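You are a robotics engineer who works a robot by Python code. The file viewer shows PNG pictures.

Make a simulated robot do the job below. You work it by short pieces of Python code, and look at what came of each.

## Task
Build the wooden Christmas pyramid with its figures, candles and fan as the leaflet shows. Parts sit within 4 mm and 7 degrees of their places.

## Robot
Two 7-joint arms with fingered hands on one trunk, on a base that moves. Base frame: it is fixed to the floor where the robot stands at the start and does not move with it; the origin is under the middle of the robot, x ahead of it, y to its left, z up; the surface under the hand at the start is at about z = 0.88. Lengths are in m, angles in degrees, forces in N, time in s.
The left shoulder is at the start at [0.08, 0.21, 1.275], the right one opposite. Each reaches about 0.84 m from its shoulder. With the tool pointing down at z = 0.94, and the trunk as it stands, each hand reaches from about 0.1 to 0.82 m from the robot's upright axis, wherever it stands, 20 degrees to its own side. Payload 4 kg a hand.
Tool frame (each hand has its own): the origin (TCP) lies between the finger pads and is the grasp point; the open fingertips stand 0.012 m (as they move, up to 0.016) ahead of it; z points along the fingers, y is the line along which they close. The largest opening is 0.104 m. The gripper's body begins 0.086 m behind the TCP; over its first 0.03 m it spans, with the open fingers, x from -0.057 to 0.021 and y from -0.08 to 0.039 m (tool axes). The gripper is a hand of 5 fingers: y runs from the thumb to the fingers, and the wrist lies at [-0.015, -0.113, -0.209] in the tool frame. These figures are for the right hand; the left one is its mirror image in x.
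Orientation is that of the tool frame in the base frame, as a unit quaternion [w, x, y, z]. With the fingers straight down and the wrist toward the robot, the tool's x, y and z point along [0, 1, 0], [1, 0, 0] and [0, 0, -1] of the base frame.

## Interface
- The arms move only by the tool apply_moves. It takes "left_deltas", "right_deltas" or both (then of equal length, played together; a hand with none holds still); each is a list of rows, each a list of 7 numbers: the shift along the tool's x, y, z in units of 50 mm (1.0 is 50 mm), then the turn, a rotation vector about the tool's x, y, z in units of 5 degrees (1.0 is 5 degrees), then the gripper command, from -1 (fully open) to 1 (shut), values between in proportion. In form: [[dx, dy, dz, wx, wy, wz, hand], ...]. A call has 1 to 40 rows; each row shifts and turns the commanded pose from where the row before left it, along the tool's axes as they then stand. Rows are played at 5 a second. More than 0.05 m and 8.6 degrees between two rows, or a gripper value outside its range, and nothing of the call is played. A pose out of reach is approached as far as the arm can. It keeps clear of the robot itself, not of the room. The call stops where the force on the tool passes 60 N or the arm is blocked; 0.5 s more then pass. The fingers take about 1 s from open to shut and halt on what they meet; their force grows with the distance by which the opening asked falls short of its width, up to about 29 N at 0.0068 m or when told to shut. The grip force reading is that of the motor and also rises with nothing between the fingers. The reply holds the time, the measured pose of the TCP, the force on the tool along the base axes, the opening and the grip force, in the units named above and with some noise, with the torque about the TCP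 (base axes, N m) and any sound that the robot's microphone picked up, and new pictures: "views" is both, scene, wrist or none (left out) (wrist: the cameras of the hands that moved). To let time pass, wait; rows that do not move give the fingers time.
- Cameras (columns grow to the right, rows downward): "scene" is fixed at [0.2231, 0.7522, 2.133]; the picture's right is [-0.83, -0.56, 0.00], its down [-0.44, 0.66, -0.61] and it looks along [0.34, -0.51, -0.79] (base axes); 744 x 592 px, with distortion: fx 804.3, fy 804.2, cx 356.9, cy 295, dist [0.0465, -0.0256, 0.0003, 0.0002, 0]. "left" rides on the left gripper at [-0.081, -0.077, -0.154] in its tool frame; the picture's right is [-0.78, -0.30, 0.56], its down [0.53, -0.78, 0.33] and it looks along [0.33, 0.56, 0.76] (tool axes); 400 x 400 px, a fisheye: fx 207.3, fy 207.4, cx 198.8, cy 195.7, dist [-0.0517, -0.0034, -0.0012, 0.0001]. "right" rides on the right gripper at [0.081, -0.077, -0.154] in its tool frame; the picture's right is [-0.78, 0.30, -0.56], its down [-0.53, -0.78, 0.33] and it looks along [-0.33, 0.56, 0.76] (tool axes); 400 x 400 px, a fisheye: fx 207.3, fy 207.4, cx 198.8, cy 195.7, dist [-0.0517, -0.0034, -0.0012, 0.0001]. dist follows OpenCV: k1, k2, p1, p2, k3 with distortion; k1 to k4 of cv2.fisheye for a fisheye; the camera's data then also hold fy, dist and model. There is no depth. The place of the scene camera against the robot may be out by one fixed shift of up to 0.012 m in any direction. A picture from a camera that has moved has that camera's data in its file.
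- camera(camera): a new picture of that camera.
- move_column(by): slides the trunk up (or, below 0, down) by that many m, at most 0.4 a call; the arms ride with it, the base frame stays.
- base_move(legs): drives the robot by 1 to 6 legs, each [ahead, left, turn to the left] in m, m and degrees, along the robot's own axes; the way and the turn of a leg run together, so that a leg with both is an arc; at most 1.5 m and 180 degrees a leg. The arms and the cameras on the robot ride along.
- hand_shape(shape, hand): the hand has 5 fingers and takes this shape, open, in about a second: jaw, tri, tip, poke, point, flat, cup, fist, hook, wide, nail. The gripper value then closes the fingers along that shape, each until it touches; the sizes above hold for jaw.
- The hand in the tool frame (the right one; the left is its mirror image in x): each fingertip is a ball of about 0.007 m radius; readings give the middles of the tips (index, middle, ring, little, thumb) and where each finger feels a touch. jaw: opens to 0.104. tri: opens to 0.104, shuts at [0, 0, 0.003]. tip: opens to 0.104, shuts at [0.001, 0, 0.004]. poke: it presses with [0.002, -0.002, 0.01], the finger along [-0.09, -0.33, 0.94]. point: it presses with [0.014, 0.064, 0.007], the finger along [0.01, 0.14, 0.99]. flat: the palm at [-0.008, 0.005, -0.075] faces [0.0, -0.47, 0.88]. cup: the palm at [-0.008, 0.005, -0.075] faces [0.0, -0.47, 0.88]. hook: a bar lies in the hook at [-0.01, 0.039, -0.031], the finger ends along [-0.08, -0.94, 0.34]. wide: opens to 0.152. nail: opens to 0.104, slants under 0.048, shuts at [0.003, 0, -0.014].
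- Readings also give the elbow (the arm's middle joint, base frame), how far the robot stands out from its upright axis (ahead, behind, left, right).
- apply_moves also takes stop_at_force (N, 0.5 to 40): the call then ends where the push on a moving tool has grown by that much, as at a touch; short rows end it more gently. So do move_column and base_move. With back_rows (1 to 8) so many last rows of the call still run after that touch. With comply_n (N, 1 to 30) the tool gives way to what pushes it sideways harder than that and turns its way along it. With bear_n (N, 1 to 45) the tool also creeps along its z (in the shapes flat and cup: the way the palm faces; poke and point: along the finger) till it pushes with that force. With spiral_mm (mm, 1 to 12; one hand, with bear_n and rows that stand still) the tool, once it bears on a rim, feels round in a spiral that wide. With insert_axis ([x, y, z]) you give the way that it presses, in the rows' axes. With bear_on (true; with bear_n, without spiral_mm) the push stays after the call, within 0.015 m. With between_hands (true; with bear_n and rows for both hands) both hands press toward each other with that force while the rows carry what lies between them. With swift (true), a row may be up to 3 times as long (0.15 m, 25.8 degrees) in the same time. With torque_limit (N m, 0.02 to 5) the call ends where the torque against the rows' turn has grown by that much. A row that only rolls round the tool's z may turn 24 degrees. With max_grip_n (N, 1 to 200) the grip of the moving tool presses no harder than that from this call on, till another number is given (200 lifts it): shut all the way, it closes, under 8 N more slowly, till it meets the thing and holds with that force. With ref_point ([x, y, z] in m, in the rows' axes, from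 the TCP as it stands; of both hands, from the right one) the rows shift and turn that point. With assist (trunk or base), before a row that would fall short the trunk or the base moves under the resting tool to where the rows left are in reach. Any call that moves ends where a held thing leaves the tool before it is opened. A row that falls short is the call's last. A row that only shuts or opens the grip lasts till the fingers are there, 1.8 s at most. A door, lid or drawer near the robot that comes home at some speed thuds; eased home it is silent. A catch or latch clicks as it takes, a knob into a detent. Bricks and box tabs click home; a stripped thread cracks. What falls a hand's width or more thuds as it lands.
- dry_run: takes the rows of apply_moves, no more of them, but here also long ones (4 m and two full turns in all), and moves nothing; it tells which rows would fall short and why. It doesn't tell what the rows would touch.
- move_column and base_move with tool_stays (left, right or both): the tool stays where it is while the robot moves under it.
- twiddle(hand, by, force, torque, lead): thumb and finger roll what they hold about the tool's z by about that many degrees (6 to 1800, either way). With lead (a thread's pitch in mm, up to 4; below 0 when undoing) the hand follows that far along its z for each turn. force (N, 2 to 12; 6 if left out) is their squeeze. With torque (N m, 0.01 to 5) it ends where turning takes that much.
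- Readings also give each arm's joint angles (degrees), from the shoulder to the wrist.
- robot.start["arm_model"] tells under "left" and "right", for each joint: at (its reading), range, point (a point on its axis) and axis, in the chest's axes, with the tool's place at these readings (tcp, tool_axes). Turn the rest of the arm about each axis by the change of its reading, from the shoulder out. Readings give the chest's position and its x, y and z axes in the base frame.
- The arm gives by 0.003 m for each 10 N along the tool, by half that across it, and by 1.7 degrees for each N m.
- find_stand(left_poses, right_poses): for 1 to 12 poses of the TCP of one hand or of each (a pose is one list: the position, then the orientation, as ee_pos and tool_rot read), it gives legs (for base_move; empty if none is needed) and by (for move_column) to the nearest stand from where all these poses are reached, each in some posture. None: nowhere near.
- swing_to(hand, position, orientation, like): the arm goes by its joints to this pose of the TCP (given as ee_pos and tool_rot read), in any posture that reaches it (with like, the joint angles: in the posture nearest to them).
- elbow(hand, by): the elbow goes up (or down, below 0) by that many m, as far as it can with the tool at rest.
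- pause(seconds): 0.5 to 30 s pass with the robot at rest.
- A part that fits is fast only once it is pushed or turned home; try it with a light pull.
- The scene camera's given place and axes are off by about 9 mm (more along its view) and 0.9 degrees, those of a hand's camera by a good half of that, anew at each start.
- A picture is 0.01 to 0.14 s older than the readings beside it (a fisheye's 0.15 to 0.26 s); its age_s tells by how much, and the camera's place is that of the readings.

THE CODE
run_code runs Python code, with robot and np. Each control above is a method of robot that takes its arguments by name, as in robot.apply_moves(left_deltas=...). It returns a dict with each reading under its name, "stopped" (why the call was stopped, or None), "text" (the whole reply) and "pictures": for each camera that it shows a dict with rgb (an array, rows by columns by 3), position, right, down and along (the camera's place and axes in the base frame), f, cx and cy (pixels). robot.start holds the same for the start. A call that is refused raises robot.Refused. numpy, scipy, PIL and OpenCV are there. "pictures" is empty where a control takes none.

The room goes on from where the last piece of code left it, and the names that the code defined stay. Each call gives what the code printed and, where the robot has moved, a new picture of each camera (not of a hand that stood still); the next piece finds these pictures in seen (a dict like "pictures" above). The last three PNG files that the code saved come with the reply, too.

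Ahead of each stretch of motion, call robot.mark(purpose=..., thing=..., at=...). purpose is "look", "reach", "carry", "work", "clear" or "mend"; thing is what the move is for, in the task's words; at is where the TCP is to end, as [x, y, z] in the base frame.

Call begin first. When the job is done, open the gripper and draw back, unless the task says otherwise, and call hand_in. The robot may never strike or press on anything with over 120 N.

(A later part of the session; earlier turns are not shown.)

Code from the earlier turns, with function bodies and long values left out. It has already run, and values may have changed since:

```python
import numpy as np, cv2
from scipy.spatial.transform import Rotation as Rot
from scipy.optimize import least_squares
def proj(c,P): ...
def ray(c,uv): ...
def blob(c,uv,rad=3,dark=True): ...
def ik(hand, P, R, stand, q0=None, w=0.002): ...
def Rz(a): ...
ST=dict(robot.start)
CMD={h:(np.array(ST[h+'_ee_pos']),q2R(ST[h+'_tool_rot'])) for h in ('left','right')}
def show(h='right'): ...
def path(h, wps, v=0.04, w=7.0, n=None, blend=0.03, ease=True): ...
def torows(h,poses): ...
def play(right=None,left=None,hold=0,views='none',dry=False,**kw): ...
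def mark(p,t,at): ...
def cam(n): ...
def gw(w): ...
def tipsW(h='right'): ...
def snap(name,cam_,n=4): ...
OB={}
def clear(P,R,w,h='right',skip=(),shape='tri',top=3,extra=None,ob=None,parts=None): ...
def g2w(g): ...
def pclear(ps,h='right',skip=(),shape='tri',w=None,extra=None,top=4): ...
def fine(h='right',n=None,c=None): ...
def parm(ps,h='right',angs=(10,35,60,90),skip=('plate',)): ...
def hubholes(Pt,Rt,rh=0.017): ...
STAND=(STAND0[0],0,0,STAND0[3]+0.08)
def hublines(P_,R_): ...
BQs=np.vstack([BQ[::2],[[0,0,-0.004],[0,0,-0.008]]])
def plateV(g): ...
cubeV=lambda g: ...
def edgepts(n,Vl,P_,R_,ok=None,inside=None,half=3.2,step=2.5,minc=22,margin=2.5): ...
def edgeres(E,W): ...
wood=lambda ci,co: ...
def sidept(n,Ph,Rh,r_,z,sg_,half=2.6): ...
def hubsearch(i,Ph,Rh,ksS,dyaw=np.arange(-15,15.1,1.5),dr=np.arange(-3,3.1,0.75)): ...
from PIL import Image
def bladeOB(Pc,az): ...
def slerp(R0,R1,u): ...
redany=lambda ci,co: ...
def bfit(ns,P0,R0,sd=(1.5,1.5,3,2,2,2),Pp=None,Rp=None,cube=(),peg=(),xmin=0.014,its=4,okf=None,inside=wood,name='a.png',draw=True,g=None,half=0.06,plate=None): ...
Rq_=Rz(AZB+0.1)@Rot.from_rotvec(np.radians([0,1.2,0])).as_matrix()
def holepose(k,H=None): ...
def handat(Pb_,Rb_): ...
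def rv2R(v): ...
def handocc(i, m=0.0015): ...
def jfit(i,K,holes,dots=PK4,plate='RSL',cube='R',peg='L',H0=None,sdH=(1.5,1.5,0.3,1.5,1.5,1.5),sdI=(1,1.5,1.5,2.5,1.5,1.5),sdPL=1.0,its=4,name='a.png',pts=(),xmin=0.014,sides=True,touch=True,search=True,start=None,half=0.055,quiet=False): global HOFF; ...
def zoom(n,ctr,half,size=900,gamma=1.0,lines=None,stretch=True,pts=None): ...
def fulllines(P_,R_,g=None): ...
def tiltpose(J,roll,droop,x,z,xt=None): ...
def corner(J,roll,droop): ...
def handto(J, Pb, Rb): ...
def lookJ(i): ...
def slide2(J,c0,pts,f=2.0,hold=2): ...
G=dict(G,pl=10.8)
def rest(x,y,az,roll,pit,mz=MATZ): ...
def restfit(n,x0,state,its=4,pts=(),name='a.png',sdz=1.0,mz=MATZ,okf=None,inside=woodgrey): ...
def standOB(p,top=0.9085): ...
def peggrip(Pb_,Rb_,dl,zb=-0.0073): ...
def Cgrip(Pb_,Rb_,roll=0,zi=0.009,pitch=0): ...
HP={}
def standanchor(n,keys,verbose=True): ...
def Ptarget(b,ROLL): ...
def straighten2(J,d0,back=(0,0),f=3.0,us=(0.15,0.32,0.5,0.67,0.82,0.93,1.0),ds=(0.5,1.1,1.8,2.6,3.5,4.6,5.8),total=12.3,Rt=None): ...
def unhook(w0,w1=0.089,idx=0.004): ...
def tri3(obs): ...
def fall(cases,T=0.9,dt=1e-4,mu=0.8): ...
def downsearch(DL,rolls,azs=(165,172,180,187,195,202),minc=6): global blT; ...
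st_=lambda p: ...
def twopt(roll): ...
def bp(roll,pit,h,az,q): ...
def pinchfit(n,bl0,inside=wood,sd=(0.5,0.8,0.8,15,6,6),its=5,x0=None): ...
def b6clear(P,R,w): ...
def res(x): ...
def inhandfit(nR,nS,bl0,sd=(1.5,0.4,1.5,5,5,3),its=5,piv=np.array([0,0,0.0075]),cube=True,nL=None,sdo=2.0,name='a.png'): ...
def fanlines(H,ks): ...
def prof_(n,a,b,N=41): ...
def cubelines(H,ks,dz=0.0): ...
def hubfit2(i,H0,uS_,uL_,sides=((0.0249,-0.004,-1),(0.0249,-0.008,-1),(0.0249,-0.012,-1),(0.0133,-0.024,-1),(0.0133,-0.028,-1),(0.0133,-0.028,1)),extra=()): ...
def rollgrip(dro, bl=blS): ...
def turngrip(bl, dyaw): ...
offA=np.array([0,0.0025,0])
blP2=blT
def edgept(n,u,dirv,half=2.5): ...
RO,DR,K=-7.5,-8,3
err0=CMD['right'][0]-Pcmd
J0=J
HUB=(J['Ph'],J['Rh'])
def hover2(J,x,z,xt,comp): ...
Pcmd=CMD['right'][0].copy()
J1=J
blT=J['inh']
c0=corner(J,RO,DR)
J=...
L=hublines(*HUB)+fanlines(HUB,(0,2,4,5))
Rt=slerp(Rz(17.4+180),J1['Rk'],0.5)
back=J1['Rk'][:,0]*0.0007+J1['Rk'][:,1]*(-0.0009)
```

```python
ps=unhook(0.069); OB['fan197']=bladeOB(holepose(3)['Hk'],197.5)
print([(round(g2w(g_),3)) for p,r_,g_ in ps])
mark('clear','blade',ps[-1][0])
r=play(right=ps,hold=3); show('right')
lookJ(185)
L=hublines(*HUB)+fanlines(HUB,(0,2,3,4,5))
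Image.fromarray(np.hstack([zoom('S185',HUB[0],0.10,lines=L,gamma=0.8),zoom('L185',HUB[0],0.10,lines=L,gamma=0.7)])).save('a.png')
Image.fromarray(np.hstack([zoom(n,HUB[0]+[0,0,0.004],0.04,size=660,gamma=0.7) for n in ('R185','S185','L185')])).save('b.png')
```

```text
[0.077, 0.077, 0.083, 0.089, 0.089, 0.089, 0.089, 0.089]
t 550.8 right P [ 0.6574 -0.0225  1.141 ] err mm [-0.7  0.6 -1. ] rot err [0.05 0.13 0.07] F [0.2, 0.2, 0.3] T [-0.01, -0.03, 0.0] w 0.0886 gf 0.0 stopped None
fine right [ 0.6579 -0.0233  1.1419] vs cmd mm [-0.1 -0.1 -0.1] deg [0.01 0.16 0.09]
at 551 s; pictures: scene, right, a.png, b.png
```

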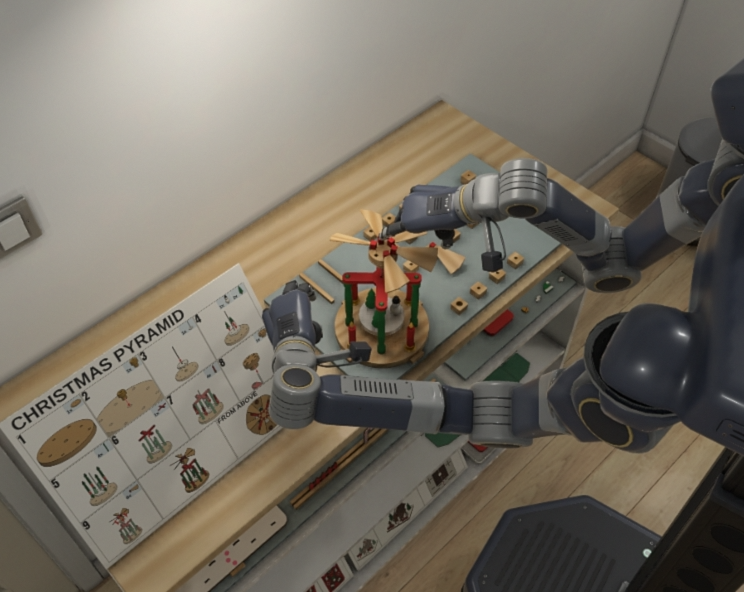

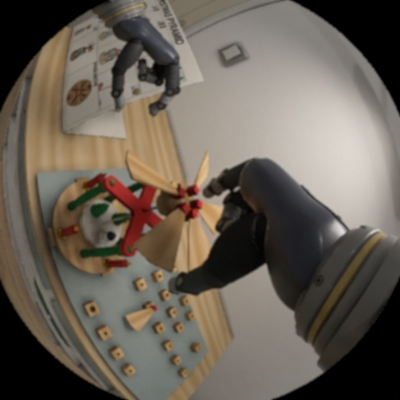

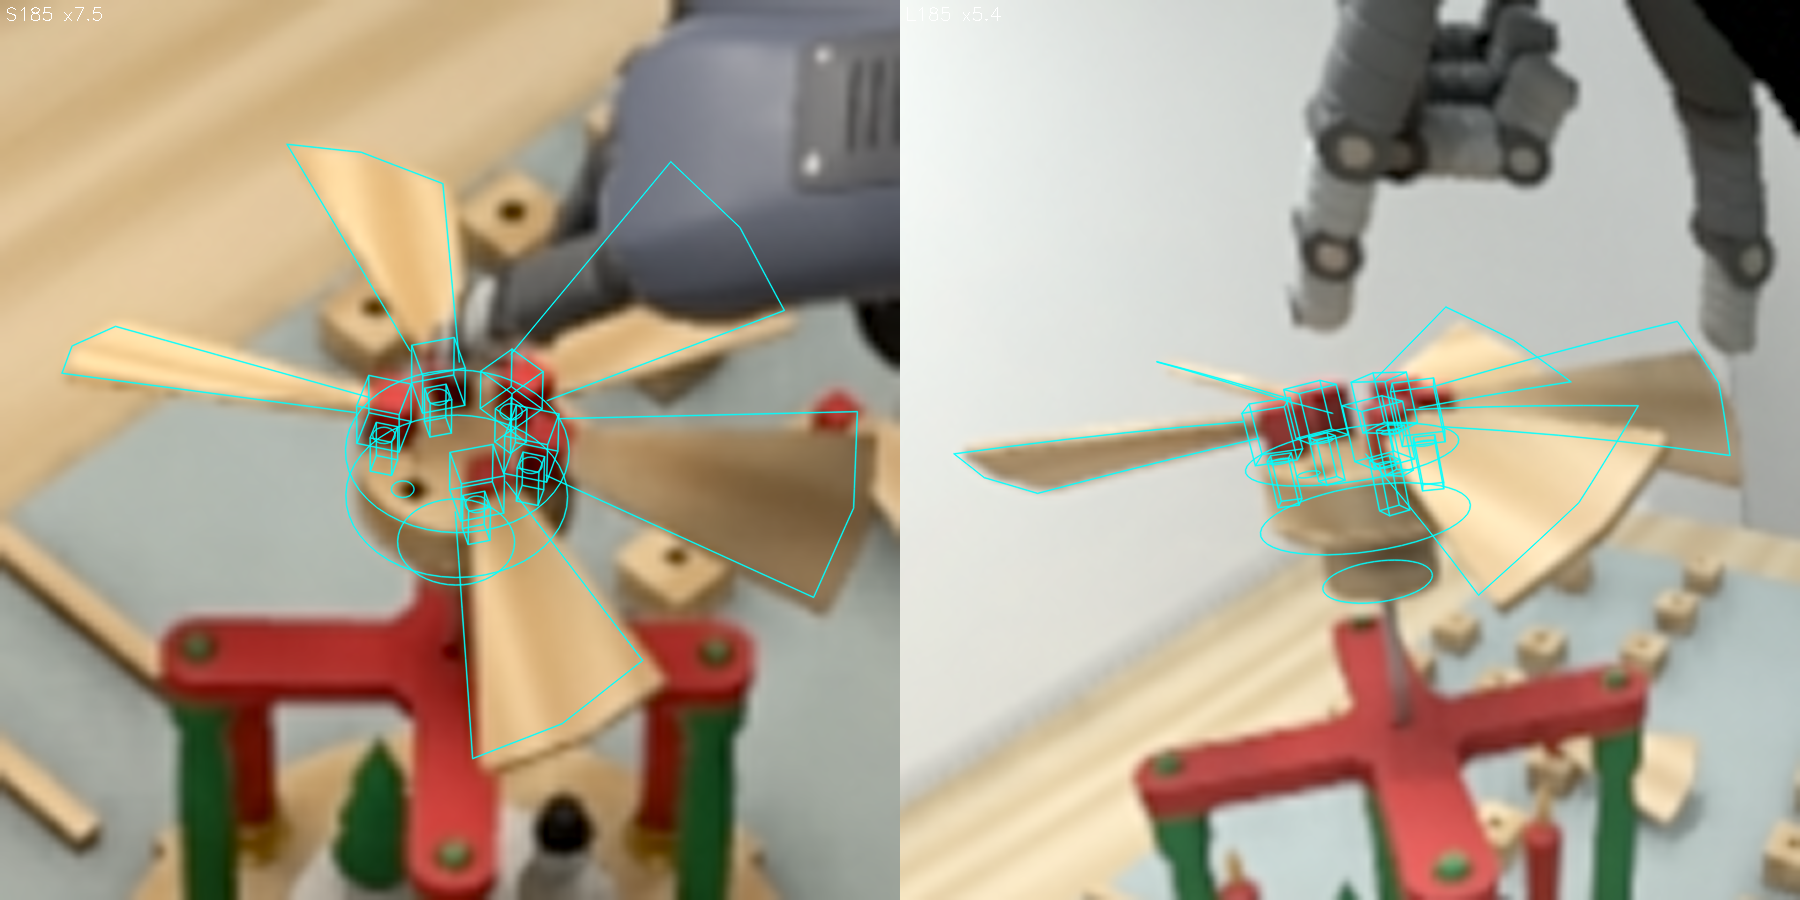

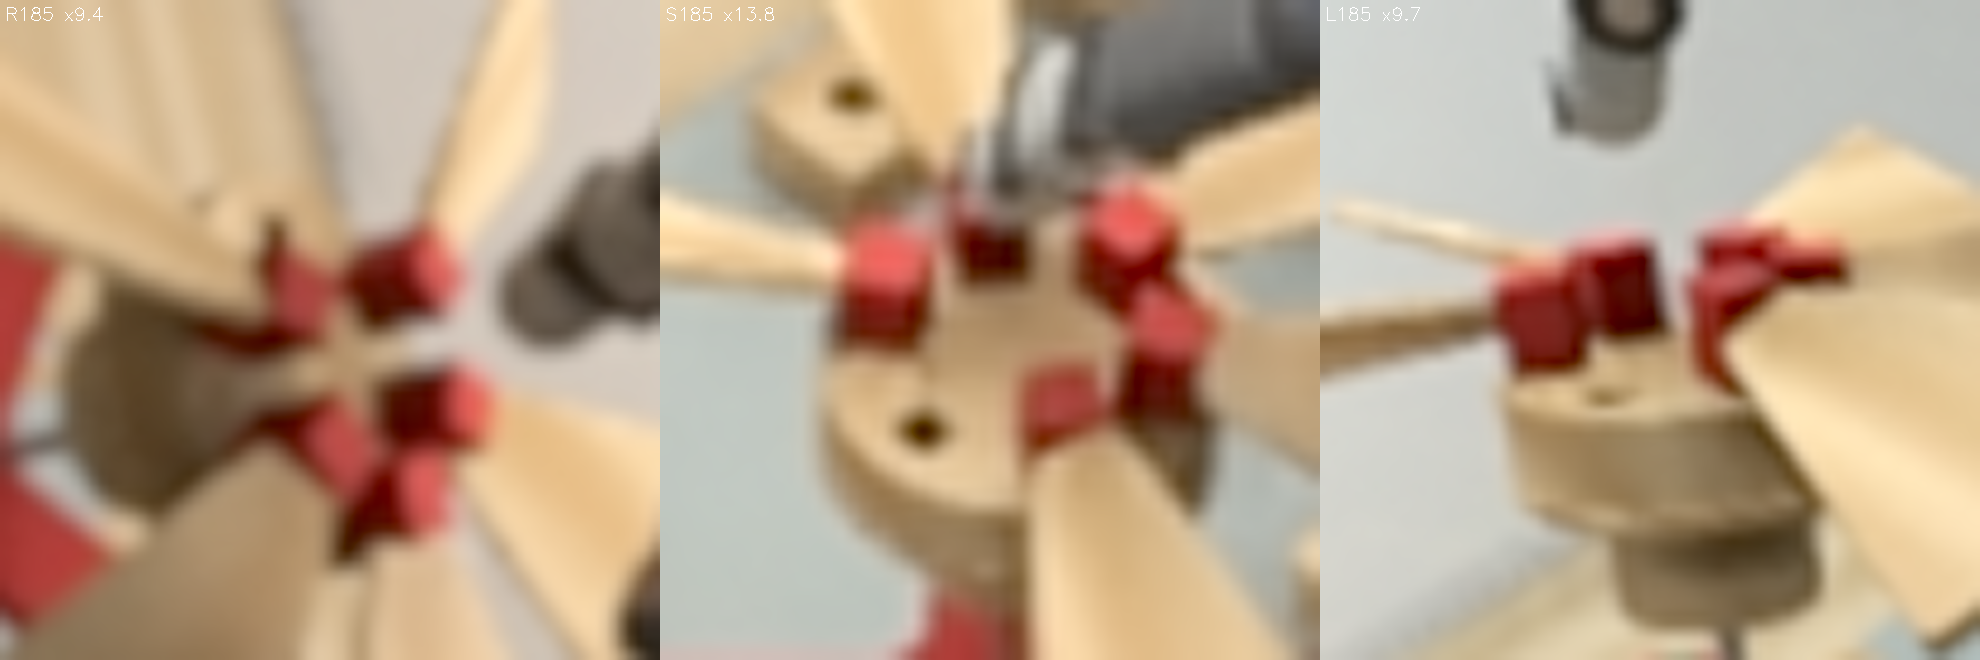

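```python
H0=hubsearch(185,*HUB,[1],dyaw=np.array([0.0]),dr=np.arange(-6,6.1,0.5))
H0=(H0[0],rv2R([0.5,-2.5,0])@Rz(17.4))
HUB=hubfit2(185,H0,{1:proj(cam('S185'),hubholes(*H0)[1])[0]},{1:proj(cam('L185'),hubholes(*H0)[1])[0]})
blHeld=blT; Hn=(np.array([0.702,0.004,1.1111]),Rz(17.4)); K=1
def longrows(poses):
    return torows('right',poses)
Pb2=HP['b2']+[0.001,0.0,0]
for dro in (0,8):
  for dx,dy in ((0.06,0.26),(0.07,0.30),(0.085,0.36)):
    blT=rollgrip(dro,blP2); Pg,Rg=handat(Pb2,Rq_); blT=rollgrip(dro,blHeld); d=np.array([dx,dy,0]); h=holepose(1,Hn)
    o=[]
    for RO_ in (7.5,-7.5):
        Pe,Re=handat(*tiltpose(h,RO_,-8,1,0)); Pf,Rf=handat(h['Hk'],h['Rk'])
        poses=[(Pg+[0,0,0.1],Rg,0),(Pg,Rg,0),(Pg+[0,0,0.06],Rg,1),(Pg+[-0.02,-0.03,0.2],slerp(Rg,Re,0.5),1),(Pe-d+[0,0,0.05],Re,1),(Pe-d,Re,1),(Pf-d,Rf,1),(Pf-d-Rf[:,1]*0.006+[0,0,0.03],Rf,0)]
        o.append(robot.dry_run(right_deltas=longrows(poses))['text'].split('\n')[0][:150])
    b=[ik('right',Pf,Rf,(STAND[0]+dx,dy,0,1.355),[-44,70,83,61,-121,-97,70])]
    print(dro,dx,dy,o,[(q.round(0),round(e1*1e3,1),round(m)) for q,e1,e2,m in b])
```

```text
feat [0.6993 0.004  1.1111] shift [-1.19  0.46 -0.01] yaw 12.9 tilt [-3.32 -2.28] ext [] sd [0.72 0.54 0.2  1.9  1.73 2.44] res [ 0.3  0.1 -0.2 -0.3  1.7 -1.7 -1.7  1.2  1.   1.4]
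0 0.06 0.26 ['every row is in reach', 'every row is in reach'] [(array([ -48.,   76.,   80.,   62., -124.,  -98.,   67.]), np.float64(0.0), 17)]
0 0.07 0.3 ['every row is in reach', 'every row is in reach'] [(array([ -47.,   73.,   79.,   68., -122.,  -94.,   61.]), np.float64(0.0), 21)]
0 0.085 0.36 ['every row is in reach', 'every row is in reach'] [(array([ -43.,   70.,   77.,   76., -118.,  -89.,   52.]), np.float64(0.0), 26)]
8 0.06 0.26 ['every row is in reach', 'every row is in reach'] [(array([ -53.,   74.,   79.,   69., -121.,  -94.,   70.]), np.float64(0.0), 21)]
8 0.07 0.3 ['every row is in reach', 'every row is in reach'] [(array([ -51.,   72.,   78.,   75., -118.,  -90.,   64.]), np.float64(0.0), 25)]
8 0.085 0.36 ['every row is in reach', 'every row is in reach'] [(array([ -47.,   69.,   77.,   82., -114.,  -84.,   55.]), np.float64(0.0), 31)]
at 551 s; pictures: scene
```

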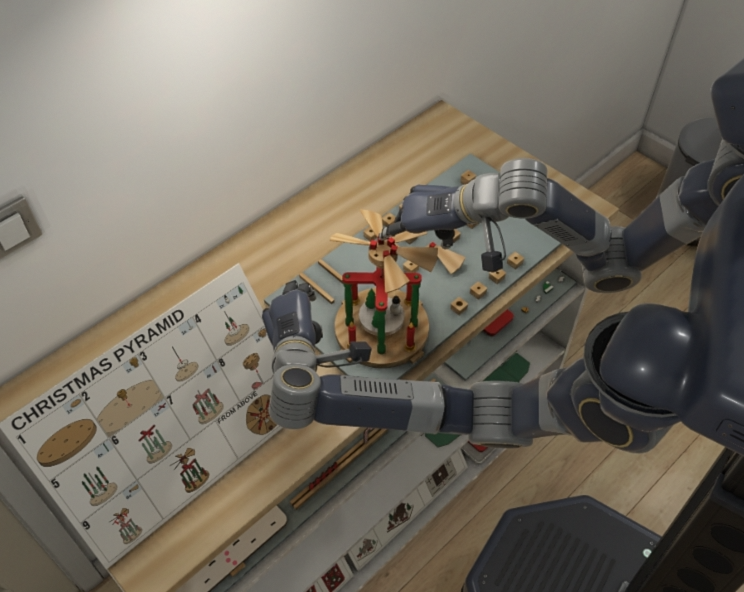

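```python
blT=blP2; Pg,Rg=handat(Pb2+[0.0015,-0.002,-0.001],Rq_); P,R=CMD['right']; g=gw(0.094); ux=Rq_[:,0]; Pp=Pg+[0,0,0.005]
OB['blade2']=standOB(Pb2)+[(p[0],p[1],p[2]-0.002,p[2]+0.002,0.003) for p in (BQs@Rq_.T+Pb2)[::max(1,len(BQs)//60)]]
for k,a in ((0,17.4),(2,137.4),(3,197.4),(4,257.4),(5,317.4)): OB['fan%d'%int(a)]=bladeOB(holepose(k,(HUB[0],Rz(17.4)))['Hk'],a)
best=[]
for y1 in (-0.26,-0.29,-0.32):
  for z1 in (1.08,1.12):
    ps=path('right',[(P+[0,-0.02,0.035],slerp(R,Rg,0.1),g),(np.array([0.668,-0.16,1.175]),slerp(R,Rg,0.6),g),(np.array([0.68,y1+0.03,z1]),Rg,g),(Pp+[0,-0.02,0.06]+ux*0.006,Rg,g),(Pp+[0,0,0.024]+ux*0.004,Rg,g)],v=0.04,w=7.0,blend=0.05)
    ps=ps[:-1]+[(Pp+[0,0,z]+ux*a,Rg,g) for z,a in ((0.022,0.004),(0.012,0.0035),(0.005,0.002),(0.001,0.0007),(0,0))]
    print(y1,z1,len(ps),pclear([(p+offA,r_,g_) for p,r_,g_ in ps[1:]],'right',shape='tip',top=7),parm(ps,'right')); best.append(ps)
```

```text
-0.26 1.08 17 [(2.9, 'blade2', 'thumb', 15), (6.6, 'table', 'thumb', 15), (13.8, 'fan197', 'thumb', 0), (20.8, 'far', 'index', 15), (27.2, 'fan317', 'index', 0), (27.4, 'fan257', 'index', 0), (28.0, 'near', 'thumb', 14)] (108, 'fan197', 10, 16)
-0.26 1.12 17 [(2.9, 'blade2', 'thumb', 15), (6.6, 'table', 'thumb', 15), (14.1, 'fan197', 'thumb', 0), (20.8, 'far', 'index', 15), (27.3, 'fan317', 'index', 0), (27.5, 'fan257', 'index', 0), (28.0, 'near', 'thumb', 14)] (108, 'fan197', 10, 16)
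-0.29 1.08 18 [(2.9, 'blade2', 'thumb', 16), (6.6, 'table', 'thumb', 16), (13.5, 'fan197', 'thumb', 0), (20.8, 'far', 'index', 16), (27.0, 'fan317', 'index', 0), (27.2, 'fan257', 'index', 0), (28.0, 'near', 'thumb', 15)] (108, 'fan197', 10, 17)
-0.29 1.12 18 [(2.9, 'blade2', 'thumb', 16), (6.6, 'table', 'thumb', 16), (13.9, 'fan197', 'thumb', 0), (20.8, 'far', 'index', 16), (27.2, 'fan317', 'index', 0), (27.4, 'fan257', 'index', 0), (28.0, 'near', 'thumb', 15)] (108, 'fan197', 10, 17)
-0.32 1.08 18 [(2.9, 'blade2', 'thumb', 16), (6.6, 'table', 'thumb', 16), (14.3, 'fan197', 'thumb', 0), (20.8, 'far', 'index', 16), (27.4, 'fan317', 'index', 0), (27.6, 'fan257', 'index', 0), (28.0, 'near', 'thumb', 15)] (108, 'fan197', 10, 17)
-0.32 1.12 19 [(2.9, 'blade2', 'thumb', 17), (6.6, 'table', 'thumb', 17), (13.9, 'fan197', 'thumb', 0), (20.8, 'far', 'index', 17), (27.2, 'fan317', 'index', 0), (27.4, 'fan257', 'index', 0), (28.0, 'near', 'thumb', 16)] (108, 'fan197', 10, 18)
at 551 s; pictures: none, as the robot has not moved
```

```python
ps=best[0]
print(min((clear(p+offA,r_,0.09,shape='tip',top=1,parts=['index','thumb','middlec','ring','little'])[0] for p,r_,g_ in ps)))
tx=play(right=ps,dry=True); print(tx[:30])
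mark('reach','blade',Pg)
r=play(right=ps,hold=4); show('right'); Pcmd=CMD['right'][0].copy()
snap('R186','right',6); fine('right','R186'); err0=CMD['right'][0]-Pcmd
Pb_,Rb_=bfit(['R186'],Pb2+[0.0015,-0.002,-0.001],Rq_,sd=(2,2,0.4,2,1.5,3),cube=('R186',),okf={'R186':handocc(186)})
print(((tipsW()[[0,4]]-Pb_)@Rb_*1e3).round(1),((handat(Pb_,Rb_)[0]-CMD['right'][0])*1e3).round(1))
```

```text
(38.4, 'fan197', 'camera')
every row is in reach
right fi
t 555.1 right P [ 0.6912 -0.2104  0.9165] err mm [ 2.4  0.1 -1.2] rot err [ 0.01 -0.03  0.22] F [-0.2, -0.4, -0.3] T [0.0, -0.01, 0.0] w 0.094 gf 0.0 stopped None
fine right [ 0.6905 -0.211   0.9168] vs cmd mm [ 1.6 -0.4 -0.9] deg [-0.01 -0.05  0.25]
bfit [ 0.7191 -0.209   0.9067] d [-0.9  0.1 -0.3 -0.7 -0.4 -0.2] sd [0.5 0.5 0.3 0.9 0.4 0.2] [('R186', 'p', 48, -0.02, 0.31), ('R186', 'c', 11, -0.01, 0.58)]
[[-24.3  -2.8  15.7]
 [ 78.6  21.9  -1. ]] [-2.5  0.5 -4.3]
at 555 s; pictures: scene, right, a.png
```

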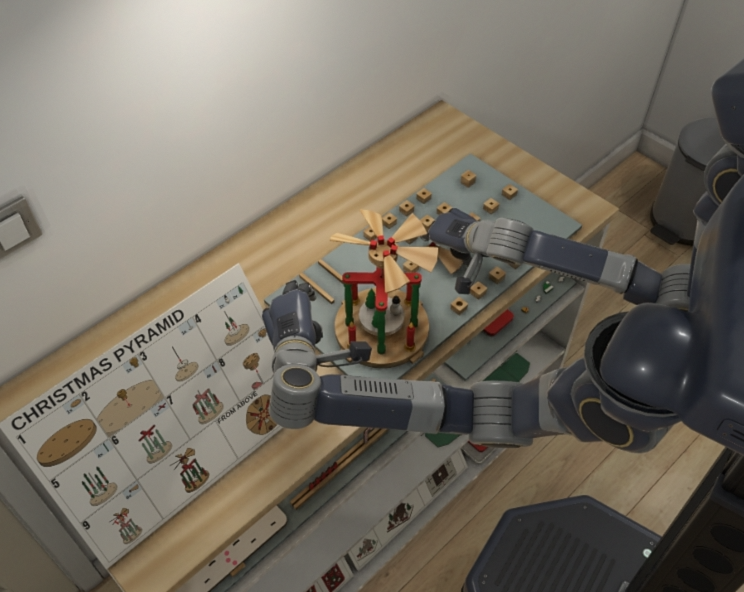

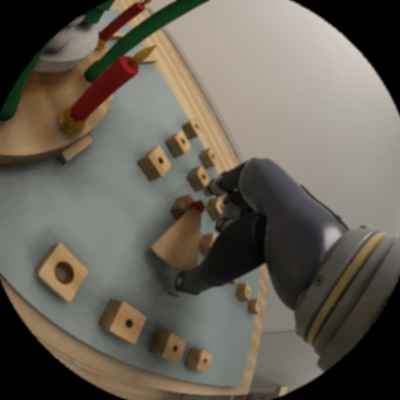

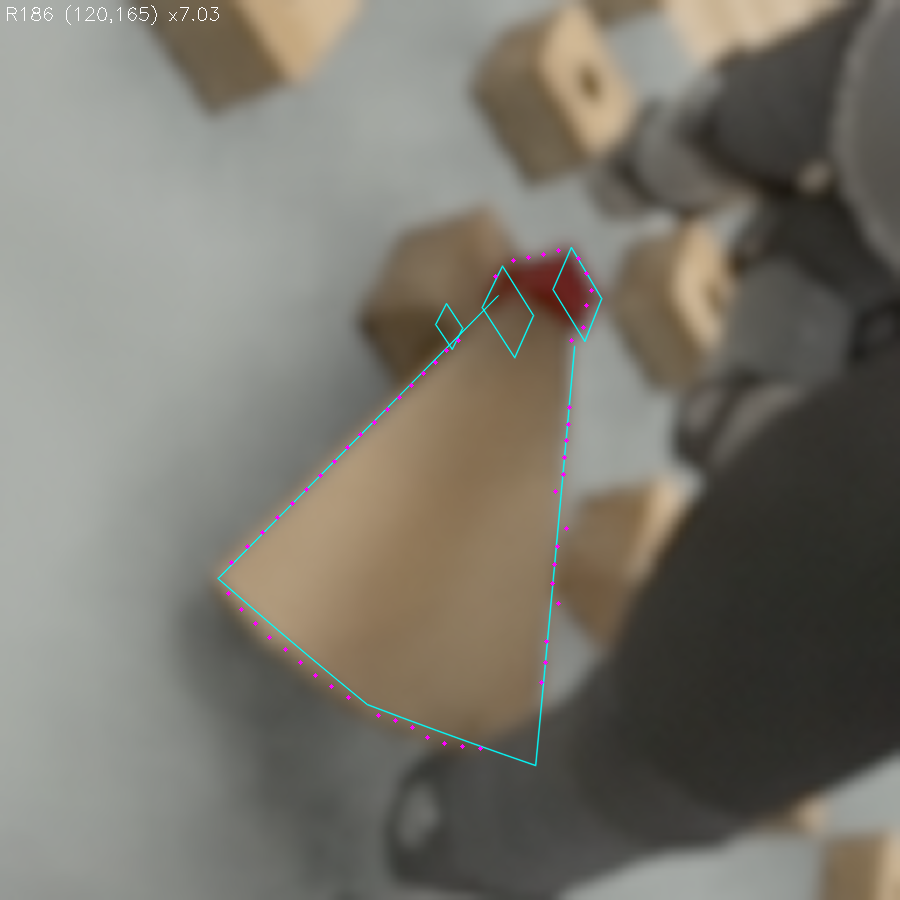

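```python
Pb2r=Pb_+[0,-0.0002,0.0003]; Pg,Rg=handat(Pb2r,Rb_); P,R=CMD['right']; Pt=Pg+0.7*err0
ps=[(P+(Pt-P)*a,slerp(R,Rg,a),gw(w)) for a,w in ((0.4,0.094),(0.8,0.094),(1,0.094),(1,0.088),(1,0.08))]+[(Pt,Rg,1.0)]
r=play(right=ps,hold=2,max_grip_n=9); show('right'); print(ST['right_touch'],ST['right_fingertips'])
Pcmd=CMD['right'][0].copy(); snap('R187','right',6); fine('right','R187'); print(((CMD['right'][0]-Pg)*1e3).round(1))
Pb_,Rb_=bfit(['R187'],Pb2r,Rb_,sd=(2,2,0.3,2,1.5,3),cube=('R187',),okf={'R187':handocc(187)})
print(((tipsW()[[0,4]]-Pb_)@Rb_*1e3).round(1))
```

```text
t 558.3 right P [ 0.6881 -0.2111  0.9124] err mm [-1.  -0.1  0.3] rot err [-0.02 -0.02 -0.18] F [-4.2, 0.2, 1.2] T [0.01, 0.02, -0.01] w 0.0779 gf 8.9 stopped None
[[0.0014, 0.038, -0.0018], None, None, None, [0.0002, -0.0372, -0.0171]] [[-0.0005, 0.0419, 0.0061], [-0.0088, -0.0027, -0.0584], [-0.0248, -0.0063, -0.0657], [-0.0365, -0.0065, -0.0706], [0.0005, -0.0392, 0.0033]]
fine right [ 0.6882 -0.212   0.9122] vs cmd mm [-0.8 -1.   0.1] deg [-0.06 -0.07 -0.17]
[ 0.3 -1.3 -0.6]
bfit [ 0.7197 -0.2091  0.9072] d [ 0.5  0.1  0.2 -0.8 -0.5  1.1] sd [0.6 0.5 0.3 1.  0.5 0.3] [('R187', 'p', 41, 0.0, 0.26), ('R187', 'c', 10, -0.13, 0.78)]
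[[-11.8   3.3   7.2]
 [ 67.2  17.9  -4.4]]
at 558 s; pictures: scene, right, a.png
```

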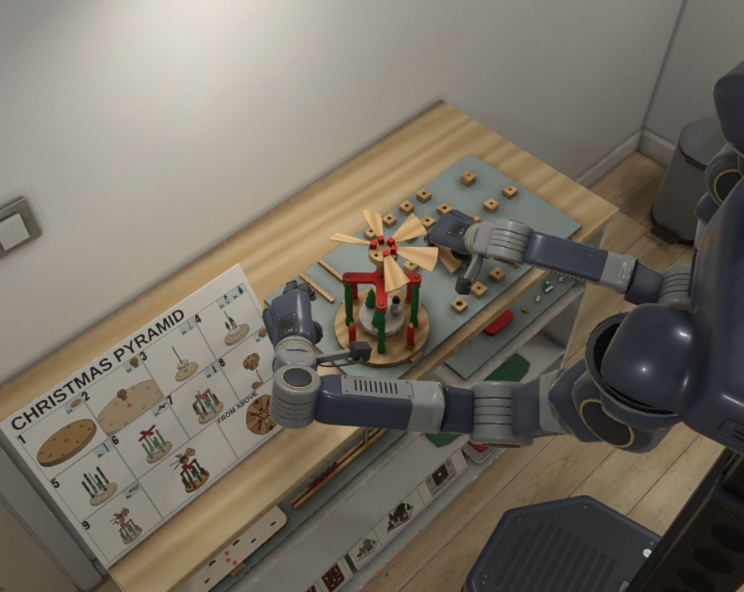

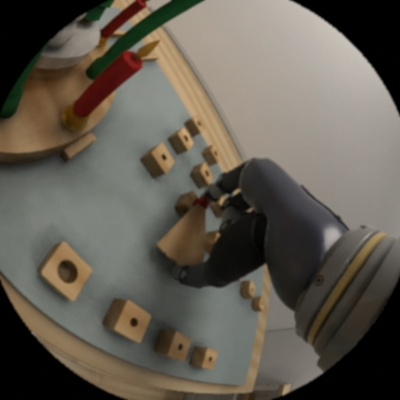

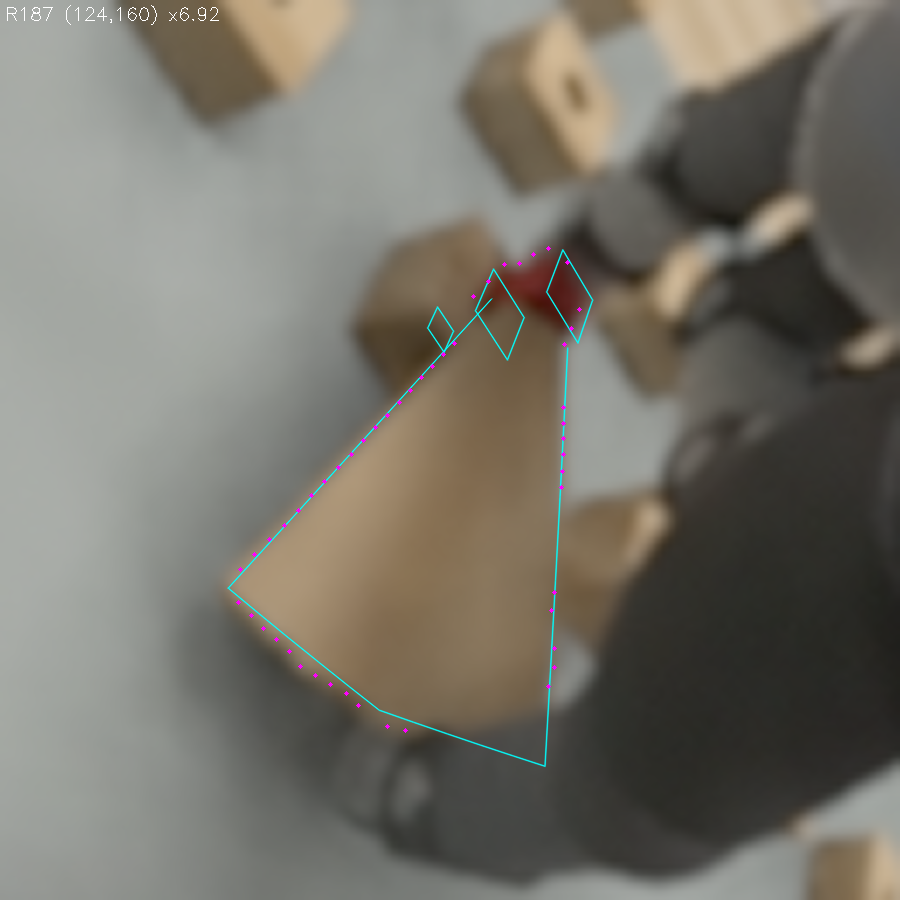

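```python
P,R=CMD['right']; d=np.array([-0.0014,0.0002,0])
ps=[(P+d*0.7+[0,0,0.0004],R,1.0)]+[(P+d+[0,0,z],R,1.0) for z in (0.0015,0.004,0.0065,0.009,0.0115,0.014,0.019,0.026)]
Pf,Rf=handat(holepose(1)['Hk'],holepose(1)['Rk']); mark('carry','blade',Pf)
r=play(right=ps,hold=2); show('right'); print(ST['right_touch'],ST['right_fingertips'])
snap('R188','right',8); snap('S188','scene',6); fine('right','R188')
P,R=CMD['right']; Pb_,Rb_=bfit(['R188'],P+R@blHeld[0],R@blHeld[1],sd=(1.5,1.5,1.2,2.5,2,2),cube=('R188',),okf={'R188':handocc(188)})
print(((tipsW()[[0,4]]-Pb_)@Rb_*1e3).round(1))
```

```text
t 560.6 right P [ 0.6874 -0.2099  0.939 ] err mm [0.6 1.9 0.8] rot err [ 0.12 -0.04  0.01] F [-1.0, 1.0, -0.6] T [-0.03, -0.02, -0.01] w 0.0705 gf 8.9 stopped None
[[0.0016, 0.0383, -0.0018], None, None, None, [0.0002, -0.0373, -0.0157]] [[0.0009, 0.0419, 0.005], [-0.0086, -0.0022, -0.0575], [-0.0249, -0.0048, -0.0656], [-0.037, -0.006, -0.0695], [0.0, -0.0368, 0.0027]]
fine right [ 0.6874 -0.2103  0.9394] vs cmd mm [0.6 1.5 1.2] deg [ 0.04 -0.05  0.08]
bfit [ 0.7202 -0.2073  0.9347] d [ 1.5  2.2  0.6  0.1 -0.   1.3] sd [0.7 0.7 0.5 1.1 0.5 0.3] [('R188', 'p', 41, 0.01, 0.35), ('R188', 'c', 8, 0.08, 0.34)]
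[[-10.    2.1   7.4]
 [ 66.1  18.5  -4. ]]
at 561 s; pictures: scene, right, a.png
```

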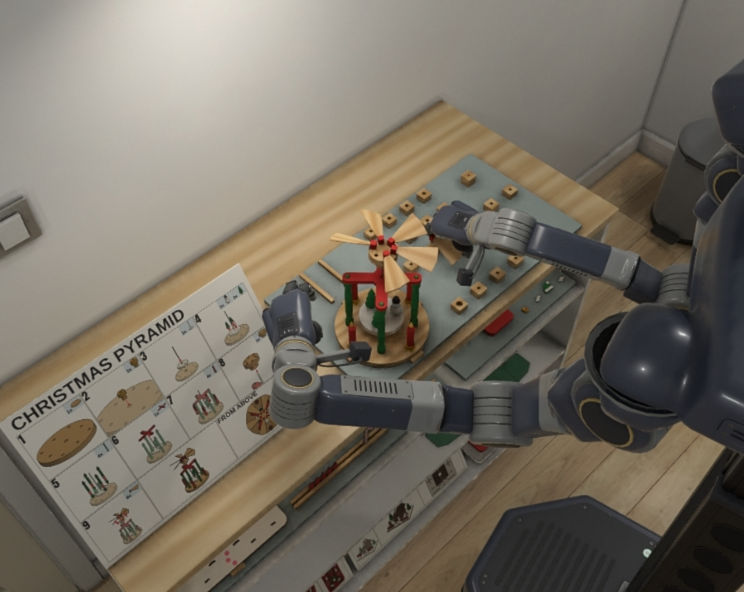

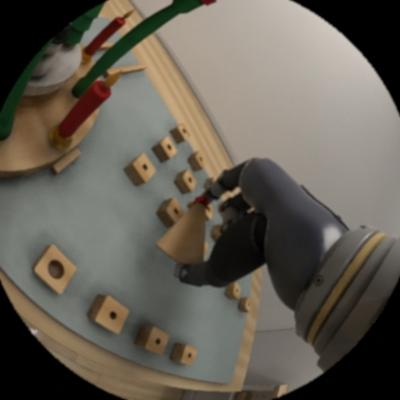

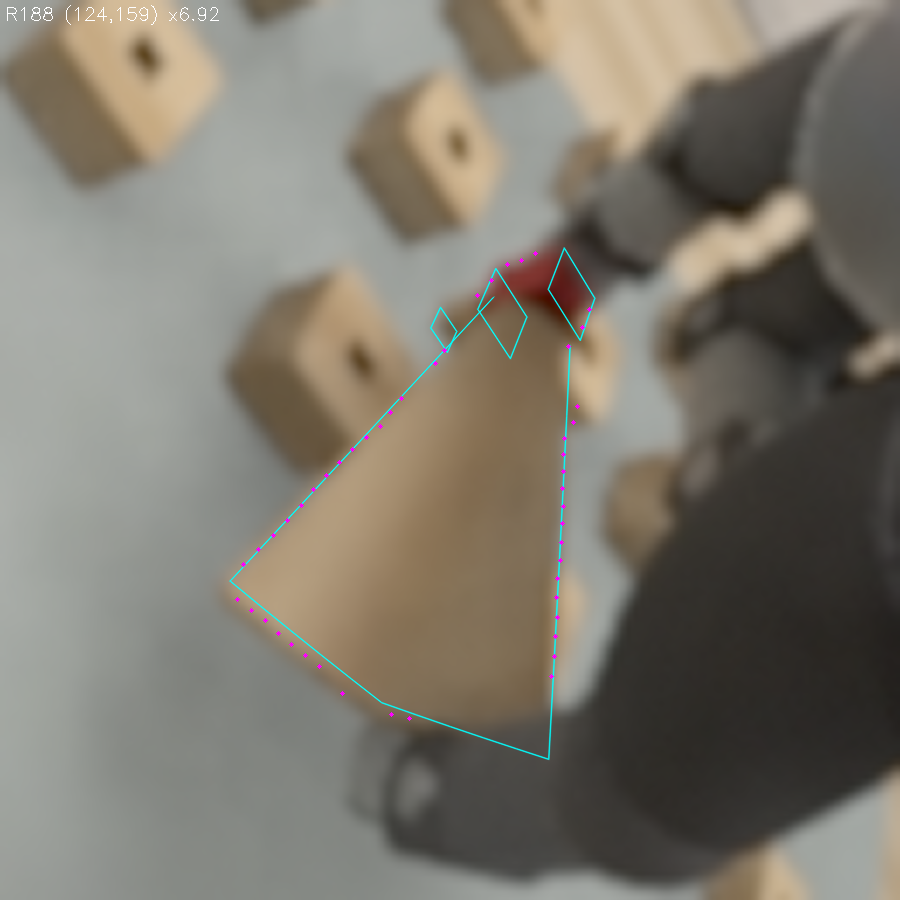

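```python
blT=(R.T@(Pb_-P),R.T@Rb_)
lookJ(189)
L=hublines(*HUB)+fanlines((HUB[0],rv2R([0.5,-2.5,0])@Rz(17.4)),(0,2,3,4,5))
Image.fromarray(np.hstack([zoom('S189',HUB[0],0.11,lines=L,gamma=0.8),zoom('L189',HUB[0],0.11,lines=L,gamma=0.7)])).save('a.png')
```

```text
fine right [ 0.6874 -0.2103  0.9394] vs cmd mm [0. 0. 0.] deg [0. 0. 0.]
at 561 s; pictures: a.png
```

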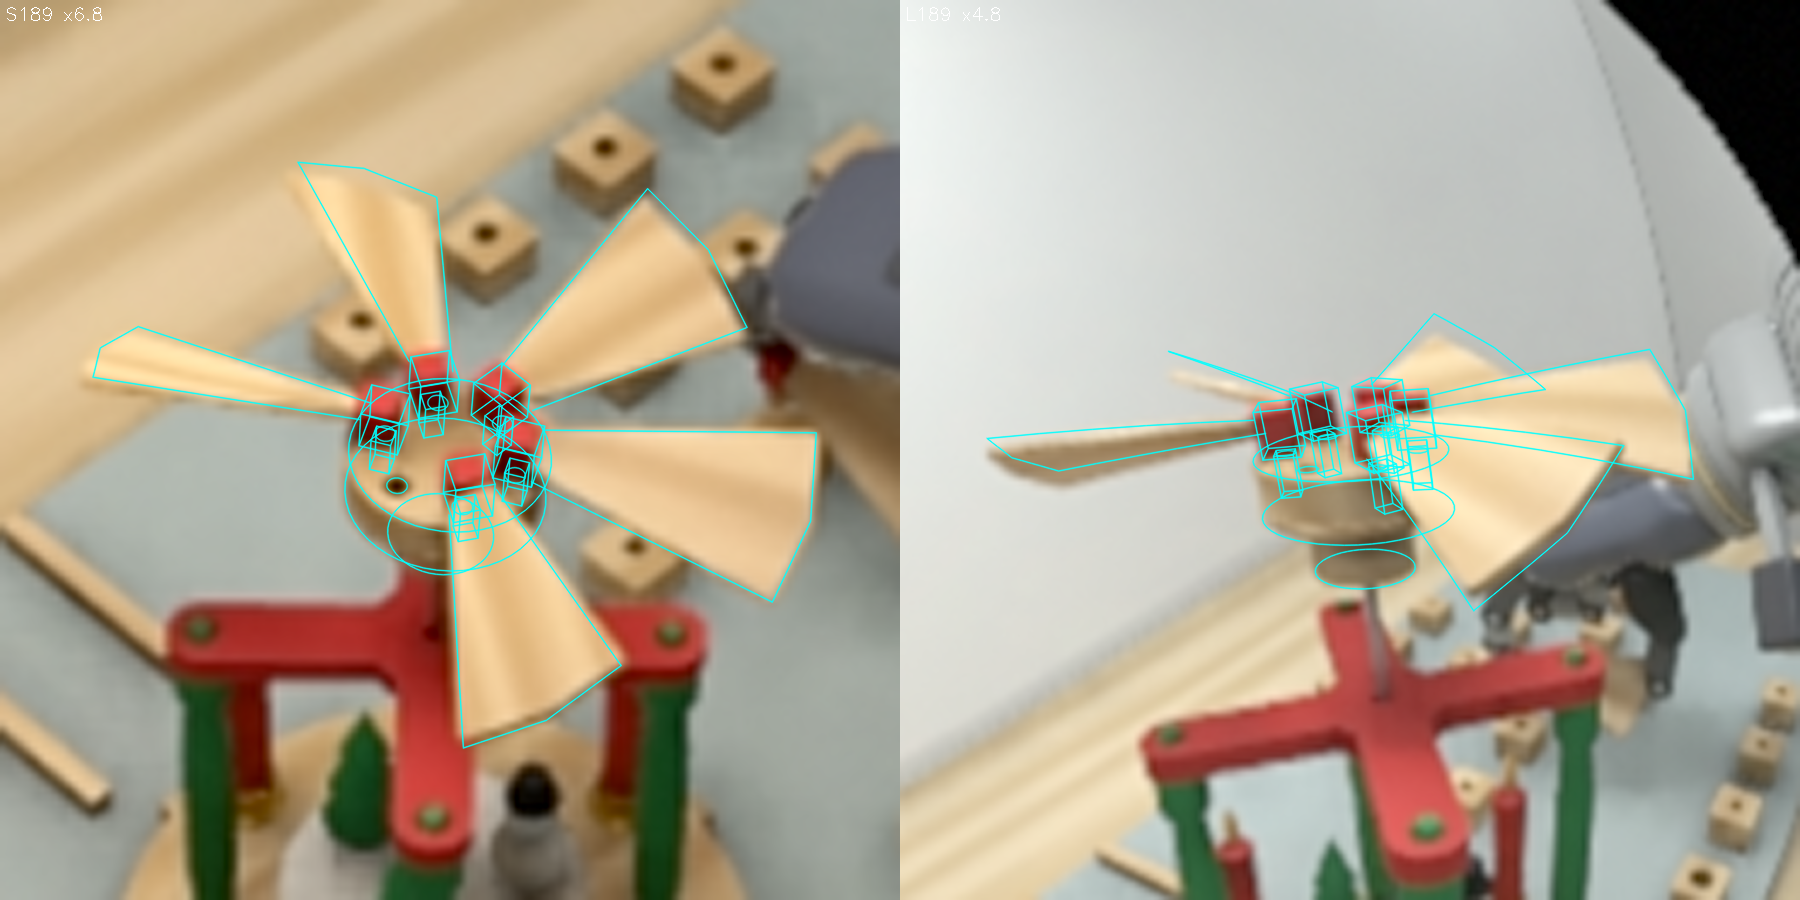

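```python
from scipy.spatial import Delaunay
def fanfit(ns,H0,ks,holes={},sides=(),its=4,x0=None,occ={},name='a.png',sdH=(2,2,0.3,3,3,3),half=0.11,sddz=1.0,draw=True):
    nb=len(ks); V,C=plateV(G),cubeV(G); pri=np.r_[np.zeros(6),np.tile([0.3,0,2.0,0],nb)]; sd=np.r_[sdH,np.tile([sddz,1.2,1.2,2.5],nb)]
    x=pri.copy() if x0 is None else x0.copy()
    def un(x):
        Ph=H0[0]+x[:3]*1e-3; Rh=Rot.from_rotvec(np.radians(x[3:6])).as_matrix()@H0[1]; B=[]
        for j,k in enumerate(ks):
            h=holepose(k,(Ph,Rh)); y=x[6+4*j:10+4*j]; Rb=h['Rk']@Rot.from_rotvec(np.radians(y[1:])).as_matrix(); piv=np.array([0,0,-0.005]); B.append((h['Hk']+h['Rk']@(piv+[0,0,y[0]*1e-3])-Rb@piv,Rb))
        return Ph,Rh,B
    for it in range(its):
        Ph,Rh,B=un(x); E=[]; ob=[]
        for n in ns:
            c=cam(n); bodies=[(j,t_,W@B[j][1].T+B[j][0]) for j in range(nb) for t_,W in (('p',V),('c',C))]
            hull=[(j,t_,Delaunay(proj(c,W)),np.linalg.norm(W.mean(0)-c['position'])) for j,t_,W in bodies]
            for j,t_,W in bodies:
                def ok(q,w,c,j=j,t_=t_):
                    if t_=='p' and q[0]<0.016: return False
                    if n in occ and not occ[n](q,w,c): return False
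                    u=proj(c,w)[0]; U_=u+np.array([[0,0],[2,0],[-2,0],[0,2],[0,-2]])
                    for j2,t2,D_,d_ in hull:
                        if (j2,t2)==(j,t_): continue
                        if (t2==t_ or d_<np.linalg.norm(w-c['position'])+0.004) and (D_.find_simplex(U_)>=0).any(): return False
                    return True
                if t_=='p': E.append((j,V,edgepts(n,V,*B[j],ok=ok,inside=wood,half=3.6 if it<2 else 3.0)))
                else: E.append((j,C,edgepts(n,C,*B[j],ok=ok,inside=redany,half=2.6,margin=1.6,step=1.6)))
            for k in holes.get(n,()): ob.append((c,blob(c,proj(c,hubholes(Ph,Rh)[k])[0],2.4),k))
        sp=[(cam(n)['position'],ray(cam(n),sidept(n,Ph,Rh,r_,z,sg)),r_) for n,r_,z,sg in sides]
        def res(x):
            Ph,Rh,B=un(x); r=[edgeres(e,W@B[j][1].T+B[j][0])/(0.35*np.array([k[8] for k in e])*1e3/np.array([k[7] for k in e])) for j,W,e in E if e]
            r+=[(proj(c,hubholes(Ph,Rh)[k])[0]-u)/0.2 for c,u,k in ob]
            for c0,d,r_ in sp: nn=np.cross(d,Rh[:,2]); r.append([(abs((Ph-c0)@nn)/np.linalg.norm(nn)-r_)*1e3/0.35])
            return np.concatenate(r+[(x-pri)/sd])
        s=least_squares(res,x,loss='soft_l1'); x=s.x
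    Ph,Rh,B=un(x); sdv=np.sqrt(np.diag(np.linalg.inv(s.jac.T@s.jac)))
    print('hub',Ph.round(4),'yaw',round(np.degrees(np.arctan2(Rh[1,0],Rh[0,0])),1),'tilt',np.degrees(np.arcsin(Rh[:2,2])).round(1),'sd',sdv[:6].round(1))
    for j,k in enumerate(ks): print(' k',k,'dz,roll,droop,yaw',x[6+4*j:10+4*j].round(1),'sd',sdv[6+4*j:10+4*j].round(1),'az',round(np.degrees(np.arctan2(B[j][1][1,0],B[j][1][0,0]))%360,1),[len(e) for j2,W,e in E if j2==j])
    if draw:
        L=hublines(Ph,Rh)+[l for b in B for l in fulllines(*b) if l[:,2].min()>b[0][2]-0.008 or np.linalg.norm(l-b[0],axis=1).max()>0.03]
        Image.fromarray(np.hstack([zoom(n,Ph,half,size=1800//len(ns),lines=L,gamma=0.75) for n in ns])).save(name)
    return (Ph,Rh),B,x
SD=lambda n:[(n,0.0249,-0.004,-1),(n,0.0249,-0.008,-1),(n,0.0249,-0.012,-1),(n,0.0133,-0.024,-1),(n,0.0133,-0.028,-1),(n,0.0133,-0.028,1)]
Hs=(np.array([0.7000,0.0042,1.1111]),rv2R([1.5,-2.5,0])@Rz(17.4))
HUB,FB,xf=fanfit(['S189','L189'],Hs,(0,2,3,4,5),holes={'S189':[1],'L189':[1]},sides=SD('L189'))
```

```text
hub [0.7001 0.0032 1.1111] yaw 16.8 tilt [-1.3 -2.9] sd [0.2 0.2 0.2 0.7 0.6 0.5]
 k 0 dz,roll,droop,yaw [ 0.9 -3.9  2.4 -0.3] sd [0.3 0.8 0.6 0.9] az 16.5 [13, 6, 34, 10]
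 k 2 dz,roll,droop,yaw [ 2.7 -1.7  1.5 -0.2] sd [0.7 0.9 0.8 0.7] az 136.6 [22, 4, 22, 1]
 k 3 dz,roll,droop,yaw [ 1.5 -4.5  1.2  0.3] sd [0.5 0.9 0.7 0.8] az 197.0 [31, 1, 22, 2]
 k 4 dz,roll,droop,yaw [ 0.2 -3.9  0.8  1.3] sd [0.5 1.4 0.7 0.7] az 258.2 [25, 6, 9, 2]
 k 5 dz,roll,droop,yaw [-0.3 -0.2  1.9  0.8] sd [0.4 0.9 0.8 0.9] az 317.8 [14, 6, 0, 6]
at 561 s; pictures: a.png
```

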